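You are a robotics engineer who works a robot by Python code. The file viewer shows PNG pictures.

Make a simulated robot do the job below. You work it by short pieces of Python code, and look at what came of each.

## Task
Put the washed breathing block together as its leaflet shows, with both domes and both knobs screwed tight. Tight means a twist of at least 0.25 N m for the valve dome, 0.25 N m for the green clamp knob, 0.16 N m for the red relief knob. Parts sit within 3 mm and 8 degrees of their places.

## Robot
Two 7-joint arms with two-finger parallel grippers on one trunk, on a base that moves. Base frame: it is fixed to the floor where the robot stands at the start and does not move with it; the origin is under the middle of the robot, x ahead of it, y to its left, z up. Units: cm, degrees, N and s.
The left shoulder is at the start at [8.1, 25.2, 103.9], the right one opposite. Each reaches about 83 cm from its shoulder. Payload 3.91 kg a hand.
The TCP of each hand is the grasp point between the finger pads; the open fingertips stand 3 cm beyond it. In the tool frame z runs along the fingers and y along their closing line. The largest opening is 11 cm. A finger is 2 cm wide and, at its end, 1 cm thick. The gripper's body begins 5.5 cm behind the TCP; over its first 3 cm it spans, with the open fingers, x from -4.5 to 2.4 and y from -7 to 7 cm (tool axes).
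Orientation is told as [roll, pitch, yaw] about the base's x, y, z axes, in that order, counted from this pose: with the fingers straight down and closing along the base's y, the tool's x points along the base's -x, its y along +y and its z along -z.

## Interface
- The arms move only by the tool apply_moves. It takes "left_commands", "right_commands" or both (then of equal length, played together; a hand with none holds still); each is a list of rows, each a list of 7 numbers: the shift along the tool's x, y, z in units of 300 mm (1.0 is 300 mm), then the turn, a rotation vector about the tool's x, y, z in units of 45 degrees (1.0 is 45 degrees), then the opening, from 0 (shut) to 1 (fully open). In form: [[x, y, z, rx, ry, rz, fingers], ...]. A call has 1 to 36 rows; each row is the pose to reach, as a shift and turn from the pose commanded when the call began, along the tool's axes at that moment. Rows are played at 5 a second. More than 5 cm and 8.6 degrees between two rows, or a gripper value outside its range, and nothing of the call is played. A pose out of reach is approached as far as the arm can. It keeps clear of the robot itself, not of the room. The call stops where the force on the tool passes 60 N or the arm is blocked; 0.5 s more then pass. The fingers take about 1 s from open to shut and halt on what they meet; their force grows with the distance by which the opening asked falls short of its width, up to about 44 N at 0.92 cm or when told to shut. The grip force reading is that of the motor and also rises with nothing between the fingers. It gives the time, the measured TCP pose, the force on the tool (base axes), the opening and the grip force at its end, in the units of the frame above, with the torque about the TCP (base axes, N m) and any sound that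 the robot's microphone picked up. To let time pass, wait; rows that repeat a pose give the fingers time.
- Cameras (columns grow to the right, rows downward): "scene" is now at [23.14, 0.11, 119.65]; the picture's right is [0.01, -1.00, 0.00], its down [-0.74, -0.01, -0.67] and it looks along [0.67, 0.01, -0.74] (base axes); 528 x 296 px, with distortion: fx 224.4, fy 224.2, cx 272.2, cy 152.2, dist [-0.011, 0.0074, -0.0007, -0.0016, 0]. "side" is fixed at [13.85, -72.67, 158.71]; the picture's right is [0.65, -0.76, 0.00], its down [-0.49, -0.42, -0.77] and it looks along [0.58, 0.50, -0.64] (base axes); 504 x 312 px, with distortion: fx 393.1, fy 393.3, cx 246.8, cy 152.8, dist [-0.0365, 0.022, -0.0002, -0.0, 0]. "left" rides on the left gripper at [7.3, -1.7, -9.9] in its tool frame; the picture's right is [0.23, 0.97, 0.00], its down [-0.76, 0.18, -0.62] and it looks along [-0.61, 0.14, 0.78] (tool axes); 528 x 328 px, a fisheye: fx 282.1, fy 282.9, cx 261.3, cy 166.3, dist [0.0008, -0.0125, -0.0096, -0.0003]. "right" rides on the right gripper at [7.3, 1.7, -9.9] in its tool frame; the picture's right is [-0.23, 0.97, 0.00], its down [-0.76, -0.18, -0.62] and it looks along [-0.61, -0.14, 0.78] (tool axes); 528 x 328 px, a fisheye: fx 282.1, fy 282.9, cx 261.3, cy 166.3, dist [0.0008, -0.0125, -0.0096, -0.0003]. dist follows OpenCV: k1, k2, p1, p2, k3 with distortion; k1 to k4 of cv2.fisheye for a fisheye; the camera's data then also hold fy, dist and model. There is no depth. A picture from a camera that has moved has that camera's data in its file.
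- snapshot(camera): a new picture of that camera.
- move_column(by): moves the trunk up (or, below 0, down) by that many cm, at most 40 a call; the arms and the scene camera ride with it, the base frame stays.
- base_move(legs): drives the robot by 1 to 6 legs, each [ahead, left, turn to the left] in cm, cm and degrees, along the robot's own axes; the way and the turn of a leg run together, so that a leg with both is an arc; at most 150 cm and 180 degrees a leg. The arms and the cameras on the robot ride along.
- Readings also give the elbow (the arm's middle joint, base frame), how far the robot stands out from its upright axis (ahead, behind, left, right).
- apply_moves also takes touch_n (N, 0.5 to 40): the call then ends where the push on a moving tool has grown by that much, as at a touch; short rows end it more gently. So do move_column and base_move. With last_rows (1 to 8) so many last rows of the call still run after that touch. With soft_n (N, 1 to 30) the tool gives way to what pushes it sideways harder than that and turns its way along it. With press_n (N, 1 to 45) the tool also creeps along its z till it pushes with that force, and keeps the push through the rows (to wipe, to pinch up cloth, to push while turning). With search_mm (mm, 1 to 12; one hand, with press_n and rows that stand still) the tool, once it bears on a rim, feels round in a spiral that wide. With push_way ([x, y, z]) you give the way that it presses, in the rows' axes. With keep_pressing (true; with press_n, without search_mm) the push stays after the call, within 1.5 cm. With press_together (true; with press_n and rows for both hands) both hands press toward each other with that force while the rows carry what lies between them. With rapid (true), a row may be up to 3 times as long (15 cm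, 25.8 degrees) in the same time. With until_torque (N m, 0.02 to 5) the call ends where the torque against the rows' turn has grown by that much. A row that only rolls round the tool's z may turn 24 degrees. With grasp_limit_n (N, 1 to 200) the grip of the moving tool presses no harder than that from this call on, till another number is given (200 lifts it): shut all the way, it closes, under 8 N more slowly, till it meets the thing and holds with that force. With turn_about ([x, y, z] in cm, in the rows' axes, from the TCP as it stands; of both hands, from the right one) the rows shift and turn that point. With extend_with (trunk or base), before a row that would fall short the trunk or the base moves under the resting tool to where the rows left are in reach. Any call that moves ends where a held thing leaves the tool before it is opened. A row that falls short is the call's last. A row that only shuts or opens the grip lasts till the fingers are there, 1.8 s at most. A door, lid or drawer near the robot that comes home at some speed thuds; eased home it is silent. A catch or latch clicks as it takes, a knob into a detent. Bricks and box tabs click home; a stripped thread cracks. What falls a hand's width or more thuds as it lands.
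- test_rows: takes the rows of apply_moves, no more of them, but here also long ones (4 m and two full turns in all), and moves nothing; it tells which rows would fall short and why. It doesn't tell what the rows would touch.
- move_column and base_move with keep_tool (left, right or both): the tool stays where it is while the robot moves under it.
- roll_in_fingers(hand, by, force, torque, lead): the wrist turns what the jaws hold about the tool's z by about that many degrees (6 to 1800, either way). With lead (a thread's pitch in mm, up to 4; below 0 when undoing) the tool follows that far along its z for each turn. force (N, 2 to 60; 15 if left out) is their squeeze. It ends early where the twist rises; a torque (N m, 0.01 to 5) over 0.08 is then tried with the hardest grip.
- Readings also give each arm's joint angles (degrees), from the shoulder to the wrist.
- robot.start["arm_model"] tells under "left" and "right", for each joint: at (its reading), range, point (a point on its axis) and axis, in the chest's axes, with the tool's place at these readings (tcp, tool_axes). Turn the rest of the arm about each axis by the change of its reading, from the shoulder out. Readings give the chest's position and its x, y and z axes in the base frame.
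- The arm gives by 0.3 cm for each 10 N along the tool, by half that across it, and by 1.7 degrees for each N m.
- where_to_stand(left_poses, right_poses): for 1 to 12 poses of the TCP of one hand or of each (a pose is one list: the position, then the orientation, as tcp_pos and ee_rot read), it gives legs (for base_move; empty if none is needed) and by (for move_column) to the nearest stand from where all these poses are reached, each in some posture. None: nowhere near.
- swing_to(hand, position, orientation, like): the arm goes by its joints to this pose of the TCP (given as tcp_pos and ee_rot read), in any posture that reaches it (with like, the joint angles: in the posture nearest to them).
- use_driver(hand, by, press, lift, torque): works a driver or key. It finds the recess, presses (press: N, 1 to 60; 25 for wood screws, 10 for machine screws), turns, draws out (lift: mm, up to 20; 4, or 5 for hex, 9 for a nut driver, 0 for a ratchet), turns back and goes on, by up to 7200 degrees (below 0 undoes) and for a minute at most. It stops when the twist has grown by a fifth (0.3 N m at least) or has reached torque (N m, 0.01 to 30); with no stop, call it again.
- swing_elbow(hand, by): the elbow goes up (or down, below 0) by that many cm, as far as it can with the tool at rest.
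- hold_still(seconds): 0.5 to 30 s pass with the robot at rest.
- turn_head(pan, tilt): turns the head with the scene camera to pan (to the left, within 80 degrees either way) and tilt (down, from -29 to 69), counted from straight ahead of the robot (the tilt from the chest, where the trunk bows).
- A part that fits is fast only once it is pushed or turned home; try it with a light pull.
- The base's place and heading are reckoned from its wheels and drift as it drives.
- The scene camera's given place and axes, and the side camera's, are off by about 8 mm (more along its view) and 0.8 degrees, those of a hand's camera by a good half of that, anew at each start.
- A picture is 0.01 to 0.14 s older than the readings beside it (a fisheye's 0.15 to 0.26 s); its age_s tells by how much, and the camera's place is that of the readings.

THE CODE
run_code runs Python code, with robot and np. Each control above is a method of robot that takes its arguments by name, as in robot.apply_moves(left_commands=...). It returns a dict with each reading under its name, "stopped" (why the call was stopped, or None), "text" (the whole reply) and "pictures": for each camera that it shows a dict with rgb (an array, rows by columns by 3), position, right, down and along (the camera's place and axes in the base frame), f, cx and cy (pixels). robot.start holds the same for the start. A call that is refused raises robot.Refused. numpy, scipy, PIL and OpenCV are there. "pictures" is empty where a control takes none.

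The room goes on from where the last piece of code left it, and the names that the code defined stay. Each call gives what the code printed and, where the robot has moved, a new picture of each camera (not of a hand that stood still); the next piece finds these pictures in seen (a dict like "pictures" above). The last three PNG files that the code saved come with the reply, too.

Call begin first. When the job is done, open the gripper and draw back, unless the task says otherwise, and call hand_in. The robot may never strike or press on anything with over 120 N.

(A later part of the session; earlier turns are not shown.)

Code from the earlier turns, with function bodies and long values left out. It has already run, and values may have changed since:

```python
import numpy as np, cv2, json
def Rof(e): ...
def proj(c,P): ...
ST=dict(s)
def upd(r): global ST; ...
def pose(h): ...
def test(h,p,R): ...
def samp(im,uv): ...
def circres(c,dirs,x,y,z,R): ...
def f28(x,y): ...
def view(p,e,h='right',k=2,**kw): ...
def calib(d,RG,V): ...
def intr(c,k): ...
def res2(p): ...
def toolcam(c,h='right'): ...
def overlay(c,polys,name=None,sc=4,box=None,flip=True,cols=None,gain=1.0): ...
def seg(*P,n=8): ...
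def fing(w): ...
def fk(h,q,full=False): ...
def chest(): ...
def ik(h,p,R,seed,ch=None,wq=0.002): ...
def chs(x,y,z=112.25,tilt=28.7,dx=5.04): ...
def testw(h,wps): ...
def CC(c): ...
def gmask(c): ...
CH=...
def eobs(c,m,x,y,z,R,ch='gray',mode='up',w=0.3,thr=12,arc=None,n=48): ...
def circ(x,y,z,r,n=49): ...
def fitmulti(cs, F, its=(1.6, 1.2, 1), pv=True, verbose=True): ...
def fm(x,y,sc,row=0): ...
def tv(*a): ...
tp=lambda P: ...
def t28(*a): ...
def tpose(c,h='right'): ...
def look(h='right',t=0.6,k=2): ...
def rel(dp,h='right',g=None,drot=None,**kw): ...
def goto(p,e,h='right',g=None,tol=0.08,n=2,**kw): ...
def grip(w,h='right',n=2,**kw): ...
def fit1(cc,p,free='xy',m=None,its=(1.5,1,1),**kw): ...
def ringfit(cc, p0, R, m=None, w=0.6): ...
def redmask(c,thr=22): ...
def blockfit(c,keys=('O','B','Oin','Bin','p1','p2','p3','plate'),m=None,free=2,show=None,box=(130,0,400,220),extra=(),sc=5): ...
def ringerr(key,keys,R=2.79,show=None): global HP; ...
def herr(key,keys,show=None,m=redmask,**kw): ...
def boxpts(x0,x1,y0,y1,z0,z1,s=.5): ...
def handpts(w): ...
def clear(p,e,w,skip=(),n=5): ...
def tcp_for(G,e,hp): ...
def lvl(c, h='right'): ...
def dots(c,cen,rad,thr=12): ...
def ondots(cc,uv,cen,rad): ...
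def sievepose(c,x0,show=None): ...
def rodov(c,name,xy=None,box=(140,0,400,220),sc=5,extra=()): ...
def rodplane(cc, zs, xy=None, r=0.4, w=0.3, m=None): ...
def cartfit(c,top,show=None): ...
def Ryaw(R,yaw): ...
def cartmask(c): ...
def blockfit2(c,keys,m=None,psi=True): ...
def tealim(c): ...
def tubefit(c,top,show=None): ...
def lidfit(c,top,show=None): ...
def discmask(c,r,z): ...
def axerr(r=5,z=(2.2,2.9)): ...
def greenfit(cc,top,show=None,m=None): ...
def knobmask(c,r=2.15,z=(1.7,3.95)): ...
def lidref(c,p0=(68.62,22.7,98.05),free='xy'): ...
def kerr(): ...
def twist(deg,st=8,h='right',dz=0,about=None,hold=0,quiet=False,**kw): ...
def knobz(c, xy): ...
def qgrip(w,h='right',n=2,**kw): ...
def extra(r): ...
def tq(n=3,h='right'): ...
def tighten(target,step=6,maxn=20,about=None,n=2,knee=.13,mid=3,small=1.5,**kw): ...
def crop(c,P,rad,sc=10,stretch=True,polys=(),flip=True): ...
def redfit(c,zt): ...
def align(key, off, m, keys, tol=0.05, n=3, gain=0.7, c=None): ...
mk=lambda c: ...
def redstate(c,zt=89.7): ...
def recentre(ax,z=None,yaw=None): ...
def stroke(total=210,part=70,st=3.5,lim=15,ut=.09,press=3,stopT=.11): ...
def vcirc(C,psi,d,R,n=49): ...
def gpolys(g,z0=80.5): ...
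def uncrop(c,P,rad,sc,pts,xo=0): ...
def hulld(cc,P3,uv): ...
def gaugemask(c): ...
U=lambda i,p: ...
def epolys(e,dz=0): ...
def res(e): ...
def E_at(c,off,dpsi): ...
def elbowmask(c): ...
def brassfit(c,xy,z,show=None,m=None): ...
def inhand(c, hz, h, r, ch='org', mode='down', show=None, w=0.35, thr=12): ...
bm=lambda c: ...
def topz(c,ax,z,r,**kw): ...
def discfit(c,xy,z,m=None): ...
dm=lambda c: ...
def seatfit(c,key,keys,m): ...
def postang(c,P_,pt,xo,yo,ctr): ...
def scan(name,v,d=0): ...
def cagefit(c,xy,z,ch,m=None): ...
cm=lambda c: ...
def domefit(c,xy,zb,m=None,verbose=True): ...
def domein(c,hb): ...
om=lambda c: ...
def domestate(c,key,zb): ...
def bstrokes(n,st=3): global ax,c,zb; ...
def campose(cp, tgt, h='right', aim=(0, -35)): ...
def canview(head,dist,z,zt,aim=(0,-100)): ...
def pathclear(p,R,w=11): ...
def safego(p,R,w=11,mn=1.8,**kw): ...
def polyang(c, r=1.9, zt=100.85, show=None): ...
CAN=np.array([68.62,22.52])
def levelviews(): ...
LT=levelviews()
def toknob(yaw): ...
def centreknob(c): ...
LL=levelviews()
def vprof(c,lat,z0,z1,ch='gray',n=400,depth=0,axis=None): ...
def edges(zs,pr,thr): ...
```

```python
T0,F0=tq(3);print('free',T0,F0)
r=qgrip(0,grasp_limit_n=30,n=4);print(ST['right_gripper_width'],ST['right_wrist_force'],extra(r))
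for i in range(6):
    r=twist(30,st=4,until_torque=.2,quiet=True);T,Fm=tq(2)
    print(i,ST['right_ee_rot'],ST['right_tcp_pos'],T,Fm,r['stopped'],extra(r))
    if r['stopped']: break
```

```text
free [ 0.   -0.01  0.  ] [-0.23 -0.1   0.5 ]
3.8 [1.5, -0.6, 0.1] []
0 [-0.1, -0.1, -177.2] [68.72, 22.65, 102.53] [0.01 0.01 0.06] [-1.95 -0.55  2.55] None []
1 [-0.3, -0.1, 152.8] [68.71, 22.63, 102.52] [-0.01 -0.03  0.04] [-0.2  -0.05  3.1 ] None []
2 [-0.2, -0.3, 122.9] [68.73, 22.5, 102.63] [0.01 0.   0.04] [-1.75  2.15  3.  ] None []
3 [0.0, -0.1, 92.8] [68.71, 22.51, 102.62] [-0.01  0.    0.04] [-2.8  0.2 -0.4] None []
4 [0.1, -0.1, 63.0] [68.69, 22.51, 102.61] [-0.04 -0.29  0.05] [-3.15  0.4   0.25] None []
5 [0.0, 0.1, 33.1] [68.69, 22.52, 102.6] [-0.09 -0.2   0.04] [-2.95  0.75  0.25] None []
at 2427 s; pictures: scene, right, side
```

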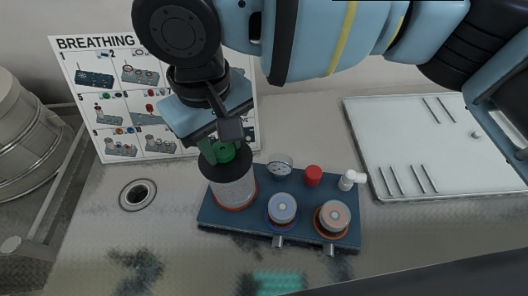

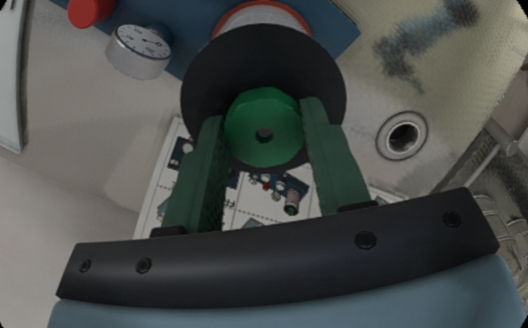

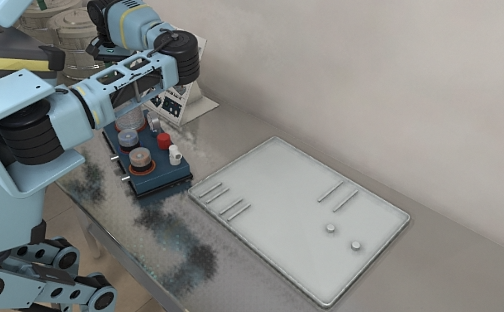

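```python
qgrip(5.2,n=3);twist(-180,st=18,quiet=True);print(ST['right_ee_rot'],ST['right_tcp_pos'])
c=centreknob(look())
r=qgrip(0,grasp_limit_n=40,n=4);print(ST['right_gripper_width'],ST['right_wrist_force'],extra(r))
for i in range(6):
    r=twist(25,st=3,until_torque=.25,quiet=True);T,Fm=tq(2)
    print(i,ST['right_ee_rot'],ST['right_tcp_pos'],T,Fm,r['stopped'],extra(r))
    if r['stopped'] or T[2]>.3: break
```

```text
[-0.1, -0.2, -146.9] [68.71, 22.5, 102.45]
lid [68.64 22.53 98.05  4.78] 35 0.56
[68.61 22.5 ] [ 68.6   22.52 100.72] [ 68.65  22.5  102.42]
3.77 [-1.4, 0.1, 1.0] []
0 [-0.2, -0.4, -171.7] [68.69, 22.53, 102.43] [ 0.04 -0.08  0.07] [-5.95  1.1  -0.1 ] None []
1 [-0.2, -0.3, 163.1] [68.68, 22.53, 102.43] [ 0.02 -0.01  0.12] [-2.7  0.4 -2.9] None []
2 [-0.2, -0.4, 138.3] [68.68, 22.54, 102.42] [ 0.24 -0.07  0.14] [-2.65 -1.05  0.3 ] None []
3 [-0.3, -0.3, 113.0] [68.68, 22.54, 102.42] [ 0.23 -0.1   0.15] [-2.95  1.55  0.15] None []
4 [-0.3, -0.2, 90.8] [68.68, 22.54, 102.41] [ 0.01 -0.01 -0.1 ] [ 0.05 -0.55 -0.05] stopped in row 9 (right hand): the torque grew by the amount asked; the commanded pose is now the measured one ['stopped in row 9 (right hand): the torque grew by the amount asked; the commanded pose is now the measured one']
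at 2452 s; pictures: scene, right, side
```

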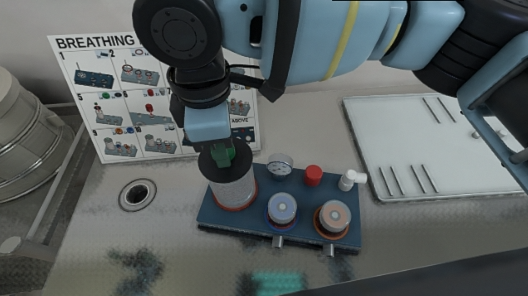

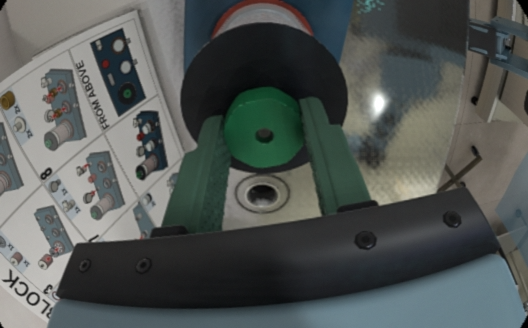

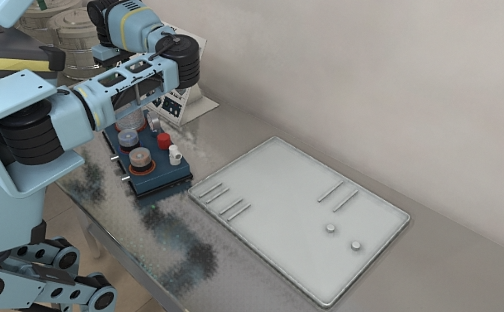

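```python
print(r['text'][:900])
for i in range(14):
    r=twist(.5,st=.5,quiet=True);T,Fm=tq(3)
    print(i,ST['right_ee_rot'],ST['right_tcp_pos'],T,Fm,ST['right_gripper_width'],r['stopped'],extra(r))
    if r['stopped'] or T[2]>.4: break
```

```text
clock: 2450.9
left_tcp_pos: [69.24, 65.84, 116.66]
left_ee_rot: [0.6, -6.2, -11.9]
left_wrist_force: [-0.8, 0.0, 0.2]
left_ft_torque: [-0.03, 0.01, -0.04]
left_gripper_width: 11.02
left_grip_force: 0.1
left_joint angles: [156.8, 77.2, -105.2, 101.9, -77.2, 107.8, -166.2]
left_elbow: [40.7, 75.95, 122.54]
right_tcp_pos: [68.68, 22.54, 102.41]
right_ee_rot: [-0.3, -0.2, 90.5]
right_wrist_force: [-1.1, -0.2, -0.3]
right_ft_torque: [-0.03, 0.0, -0.22]
right_gripper_width: 3.77
right_grip_force: 43.9
right_joint angles: [116.4, 8.0, -83.2, 99.1, 92.8, -96.5, 0.9]
right_elbow: [66.62, -8.22, 117.78]
right joints allow a turn about the tool's z of: [170.0, -170.0]
trunk travel left (down, up): [-42.3, 9.2]
robot x, y, heading: [26.95, 18.95, -0.1]
stands out: [47.1, 28.1, 63.6, 32.5]
chest position: [31.09, 18.92, 117.03]
chest axes: [[0.911, 0.0013, -0.4125], [-0.0014, 1.0, 0.0], [0.4125, 0.00
0 [-0.3, -0.1, 90.5] [68.67, 22.54, 102.41] [-0.02  0.01  0.13] [-0.23 -0.47  2.4 ] 3.77 None []
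1 [-0.2, -0.2, 90.2] [68.67, 22.54, 102.41] [ 0.   -0.    0.19] [2.1  0.07 0.4 ] 3.77 None []
2 [-0.3, -0.2, 89.8] [68.68, 22.54, 102.41] [ 0.02 -0.03  0.17] [ 0.17 -3.    0.  ] 3.77 None []
3 [-0.2, -0.2, 89.2] [68.67, 22.54, 102.41] [-0.    0.    0.19] [-0.07 -0.07  0.  ] 3.77 None []
4 [-0.3, -0.2, 88.8] [68.68, 22.54, 102.41] [ 0.01 -0.01  0.17] [-0.1   0.1  -0.03] 3.77 None []
5 [-0.3, -0.2, 88.0] [68.68, 22.54, 102.41] [ 0.   -0.02  0.17] [-0.4   0.03 -0.47] 3.77 None []
6 [-0.3, -0.2, 87.7] [68.68, 22.54, 102.41] [0.01 0.01 0.15] [-0.33 -0.23  0.17] 3.77 None []
7 [-0.3, -0.3, 87.3] [68.68, 22.54, 102.41] [-0.01  0.    0.19] [ 0.27  0.07 -0.07] 3.77 None []
8 [-0.3, -0.2, 86.8] [68.68, 22.54, 102.41] [-0.03 -0.01  0.17] [ 0.13  0.   -0.07] 3.77 None []
9 [-0.3, -0.3, 86.0] [68.68, 22.54, 102.41] [-0.03  0.01  0.16] [-2.5   0.37  2.8 ] 3.77 None []
10 [-0.3, -0.3, 85.6] [68.68, 22.54, 102.41] [0.   0.   0.15] [-3.07  0.53 -0.63] 3.77 None []
11 [-0.3, -0.2, 85.3] [68.68, 22.54, 102.41] [-0.01 -0.01  0.17] [-0.33 -0.03  0.13] 3.77 None []
12 [-0.2, -0.3, 84.5] [68.68, 22.55, 102.41] [-0.01 -0.02  0.17] [-3.17 -2.6   0.03] 3.77 None []
13 [-0.2, -0.2, 84.1] [68.68, 22.55, 102.41] [ 0.03 -0.01  0.12] [-3.2  -2.27 -0.  ] 3.77 None []
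at 2478 s; pictures: scene, right, side
```

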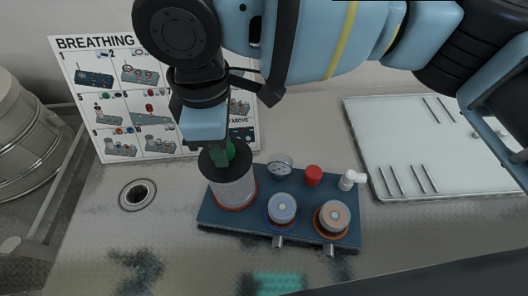

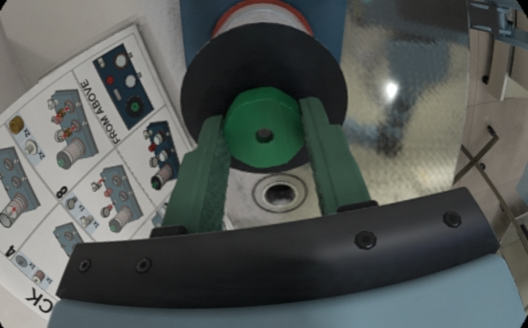

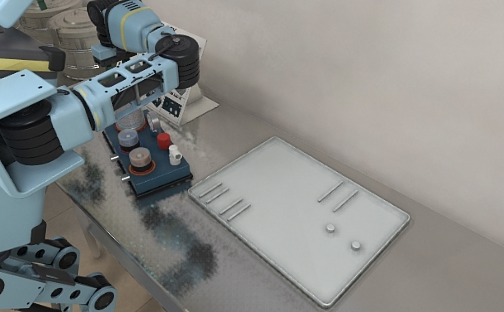

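```python
L=[]
for i in range(85):
    r=twist(.9,st=.9,quiet=True);T,Fm=tq(1)
    if T[2]>.28: T,Fm=tq(4)
    L.append((ST['right_ee_rot'][2],round(float(T[2]),2)))
    if r['stopped'] or extra(r) or T[2]>.3 or ST['right_ee_rot'][2]<5: break
print(L);print(ST['right_ee_rot'],ST['right_tcp_pos'],T,Fm,ST['right_gripper_width'],r['stopped'],extra(r))
```

```text
[(83.6, 0.21), (82.6, 0.21), (81.6, 0.24), (80.8, 0.2), (79.6, 0.21), (79.0, 0.24), (78.2, 0.2), (76.8, 0.16), (76.4, 0.25), (75.5, 0.24), (74.6, 0.23), (73.3, 0.21), (72.5, 0.2), (72.0, 0.22), (70.9, 0.27), (69.7, 0.16), (69.2, 0.2), (68.0, 0.21), (67.2, 0.24), (66.3, 0.22), (65.4, 0.24), (64.7, 0.22), (63.7, 0.22), (63.0, 0.25), (61.7, 0.22), (61.2, 0.2), (60.1, 0.25), (59.1, 0.15), (58.4, 0.25), (57.4, 0.27), (56.7, 0.24), (55.7, 0.26), (54.8, 0.26), (53.8, 0.24), (52.9, 0.28), (51.6, 0.17), (51.1, 0.27), (50.0, 0.2), (49.4, 0.26), (48.5, 0.26), (47.7, 0.24), (46.4, 0.17), (46.3, 0.54)]
[-0.1, -0.2, 46.3] [68.7, 22.57, 102.45] [-0.02 -0.    0.54] [ 0.38  0.08 -0.45] 3.76 None []
at 2531 s; pictures: scene, right, side
```

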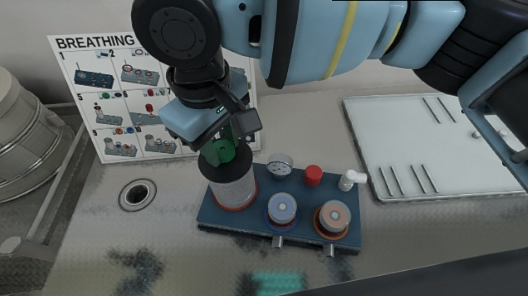

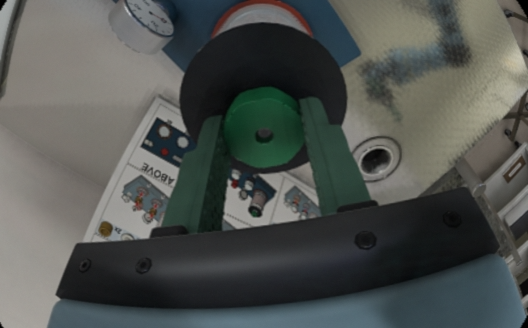

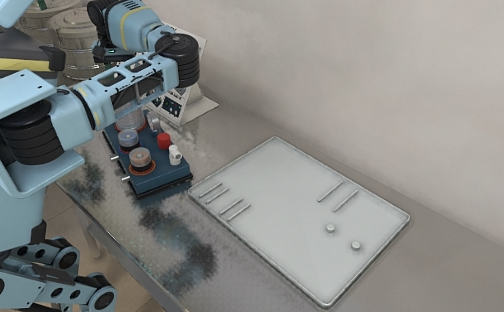

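```python
r=twist(.3,st=.3,quiet=True);T,Fm=tq(4);print(ST['right_ee_rot'],T,Fm,extra(r))
r=upd(robot.hold_still(seconds=2));print(r['right_ft_torque'],extra(r))
r=qgrip(5.6,n=5);print(ST['right_gripper_width'],ST['right_ft_torque'],extra(r))
c=look();q=lidref(c,p0=(*CAN,98.05));print(knobz(c,q[:2]+0.04*(-c['R'][:2,0])))
```

```text
[0.0, -0.1, 46.2] [0.02 0.01 0.83] [ 0.78 -0.7   0.12] []
[0.04, 0.03, 0.79] []
5.56 [0.02, -0.02, 0.04] []
lid [68.53 22.52 98.05  4.78] 30 0.48
[ 68.55  22.57 100.94]
at 2538 s; pictures: scene, right, side
```

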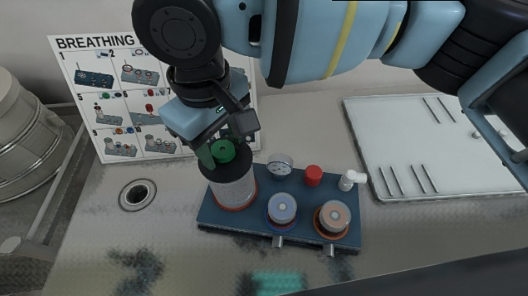

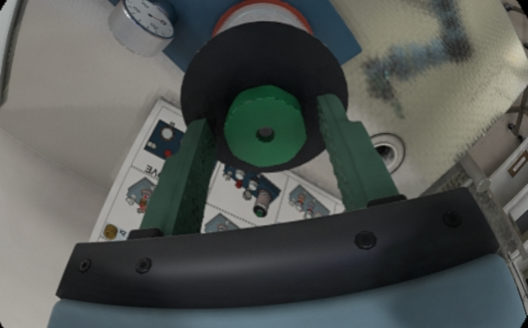

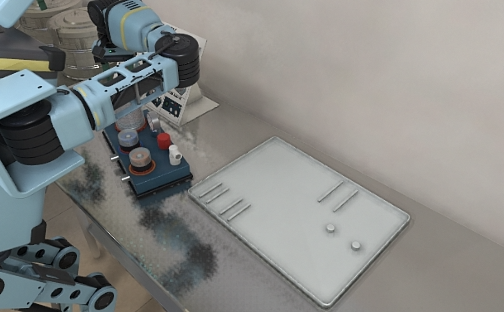

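```python
rel((0,0,8),quiet=True)
qgrip(11,n=4)
print(ST['right_tcp_pos'],ST['right_ee_rot'],ST['right_elbow'])
```

```text
[68.62, 22.38, 110.37] [0.2, -0.4, 44.6] [65.71, -7.92, 122.79]
at 2540 s; pictures: scene, right, side
```

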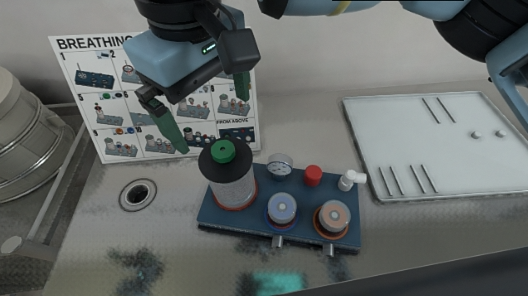

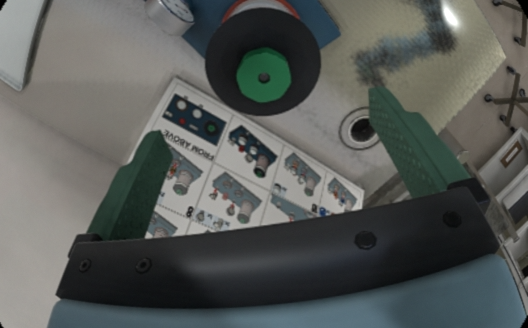

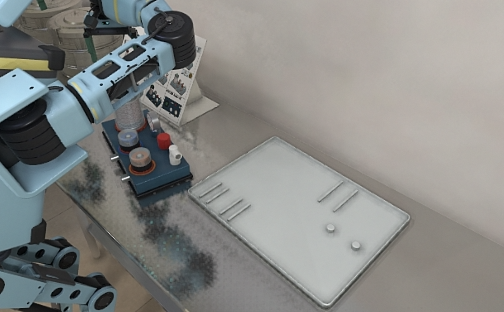

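```python
p=np.array([62,5,113.]);R=Rof((0,0,30))
print(test('right',p,R))
c=safego(p,R)
from PIL import Image
for k in ('right','scene'):
    im=robot.snapshot(camera=k)['pictures'][k]['rgb']
    Image.fromarray(im).resize((im.shape[1]*2,im.shape[0]*2),Image.LANCZOS).save(f'/tmp/final_{k}.png')
```

```text
every row is in reach
path (7.28, 'f+', 'green') every row is in reach
at [ 62.1    5.01 112.97] [-0.21 -0.17 30.25] F [-0.1 -0.2 -0.5] w 10.97 q [128.6, 38.4, -74.3, 125.1, 113.6, -103.0, 60.8]
at 2548 s; pictures: scene, right, side, final_right.png, final_scene.png
```

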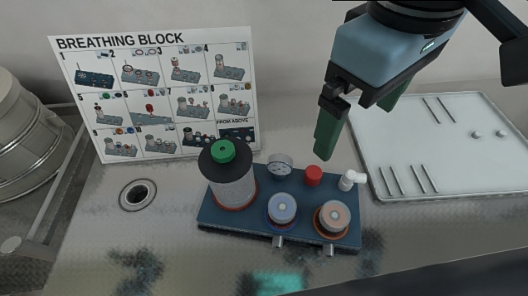

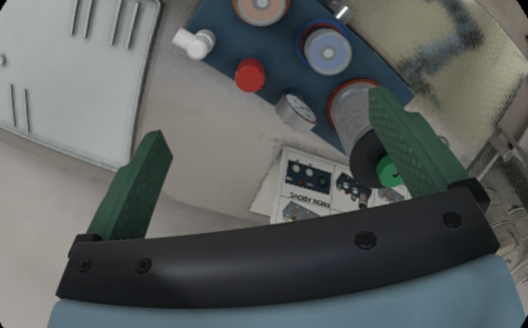

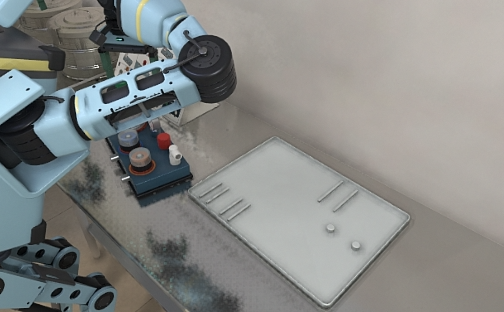

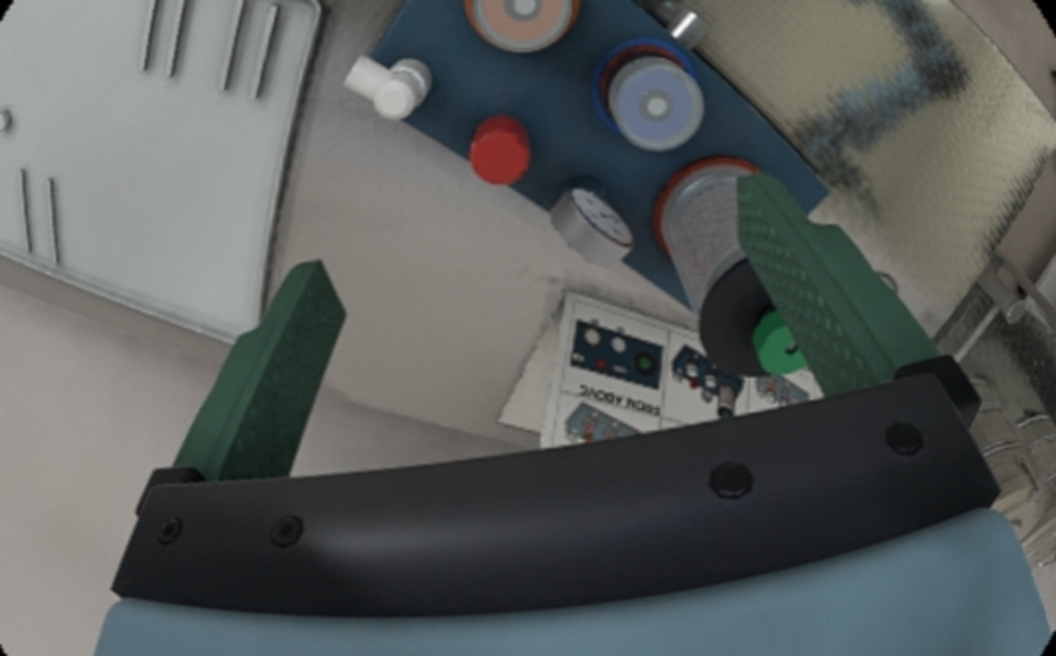

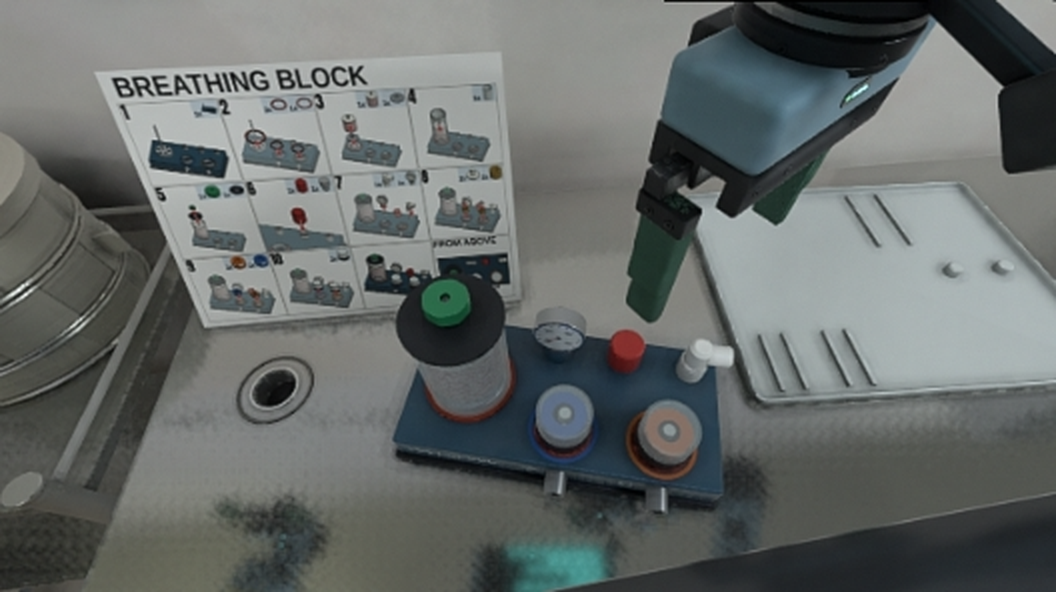

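```python
p=np.array([60,-15,113.]);R=Rof((0,0,20))
tt=test('right',p,R);print(tt)
if 'every row' in tt: c=safego(p,R)
r=upd(robot.hold_still(seconds=2));print(r['right_tcp_pos'],r['right_gripper_width'],r['left_tcp_pos'],r['left_gripper_width'],r['right_wrist_force'],r['left_wrist_force'],extra(r))
```

```text
every row is in reach
path (15.25, 'f+', 'can') every row is in reach
at [ 60.4  -14.82 113.31] [-0.26  0.13 19.95] F [-0.5  0.3  0.3] w 10.97 q [124.2, 74.2, -67.1, 129.3, 113.9, -112.9, 40.7]
[60.34, -14.78, 113.36] 10.97 [69.24, 65.78, 116.7] 11.02 [0.7, -0.4, -0.7] [-0.4, -0.2, 0.6] []
at 2560 s; pictures: scene, right, side
```

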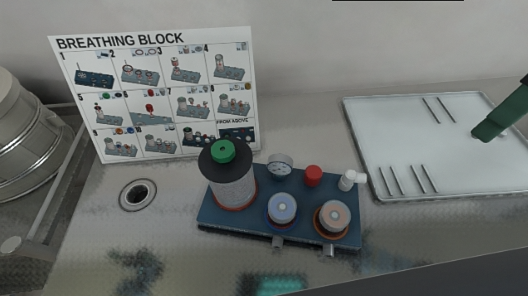

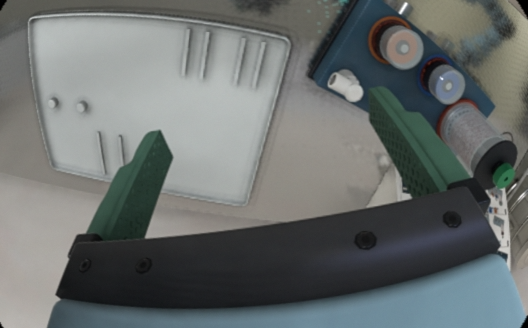

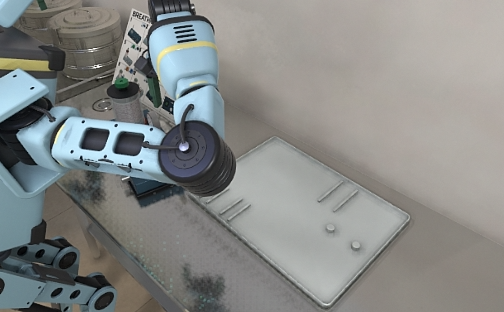

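Request:
hand_in()

```text
Handed in.
```

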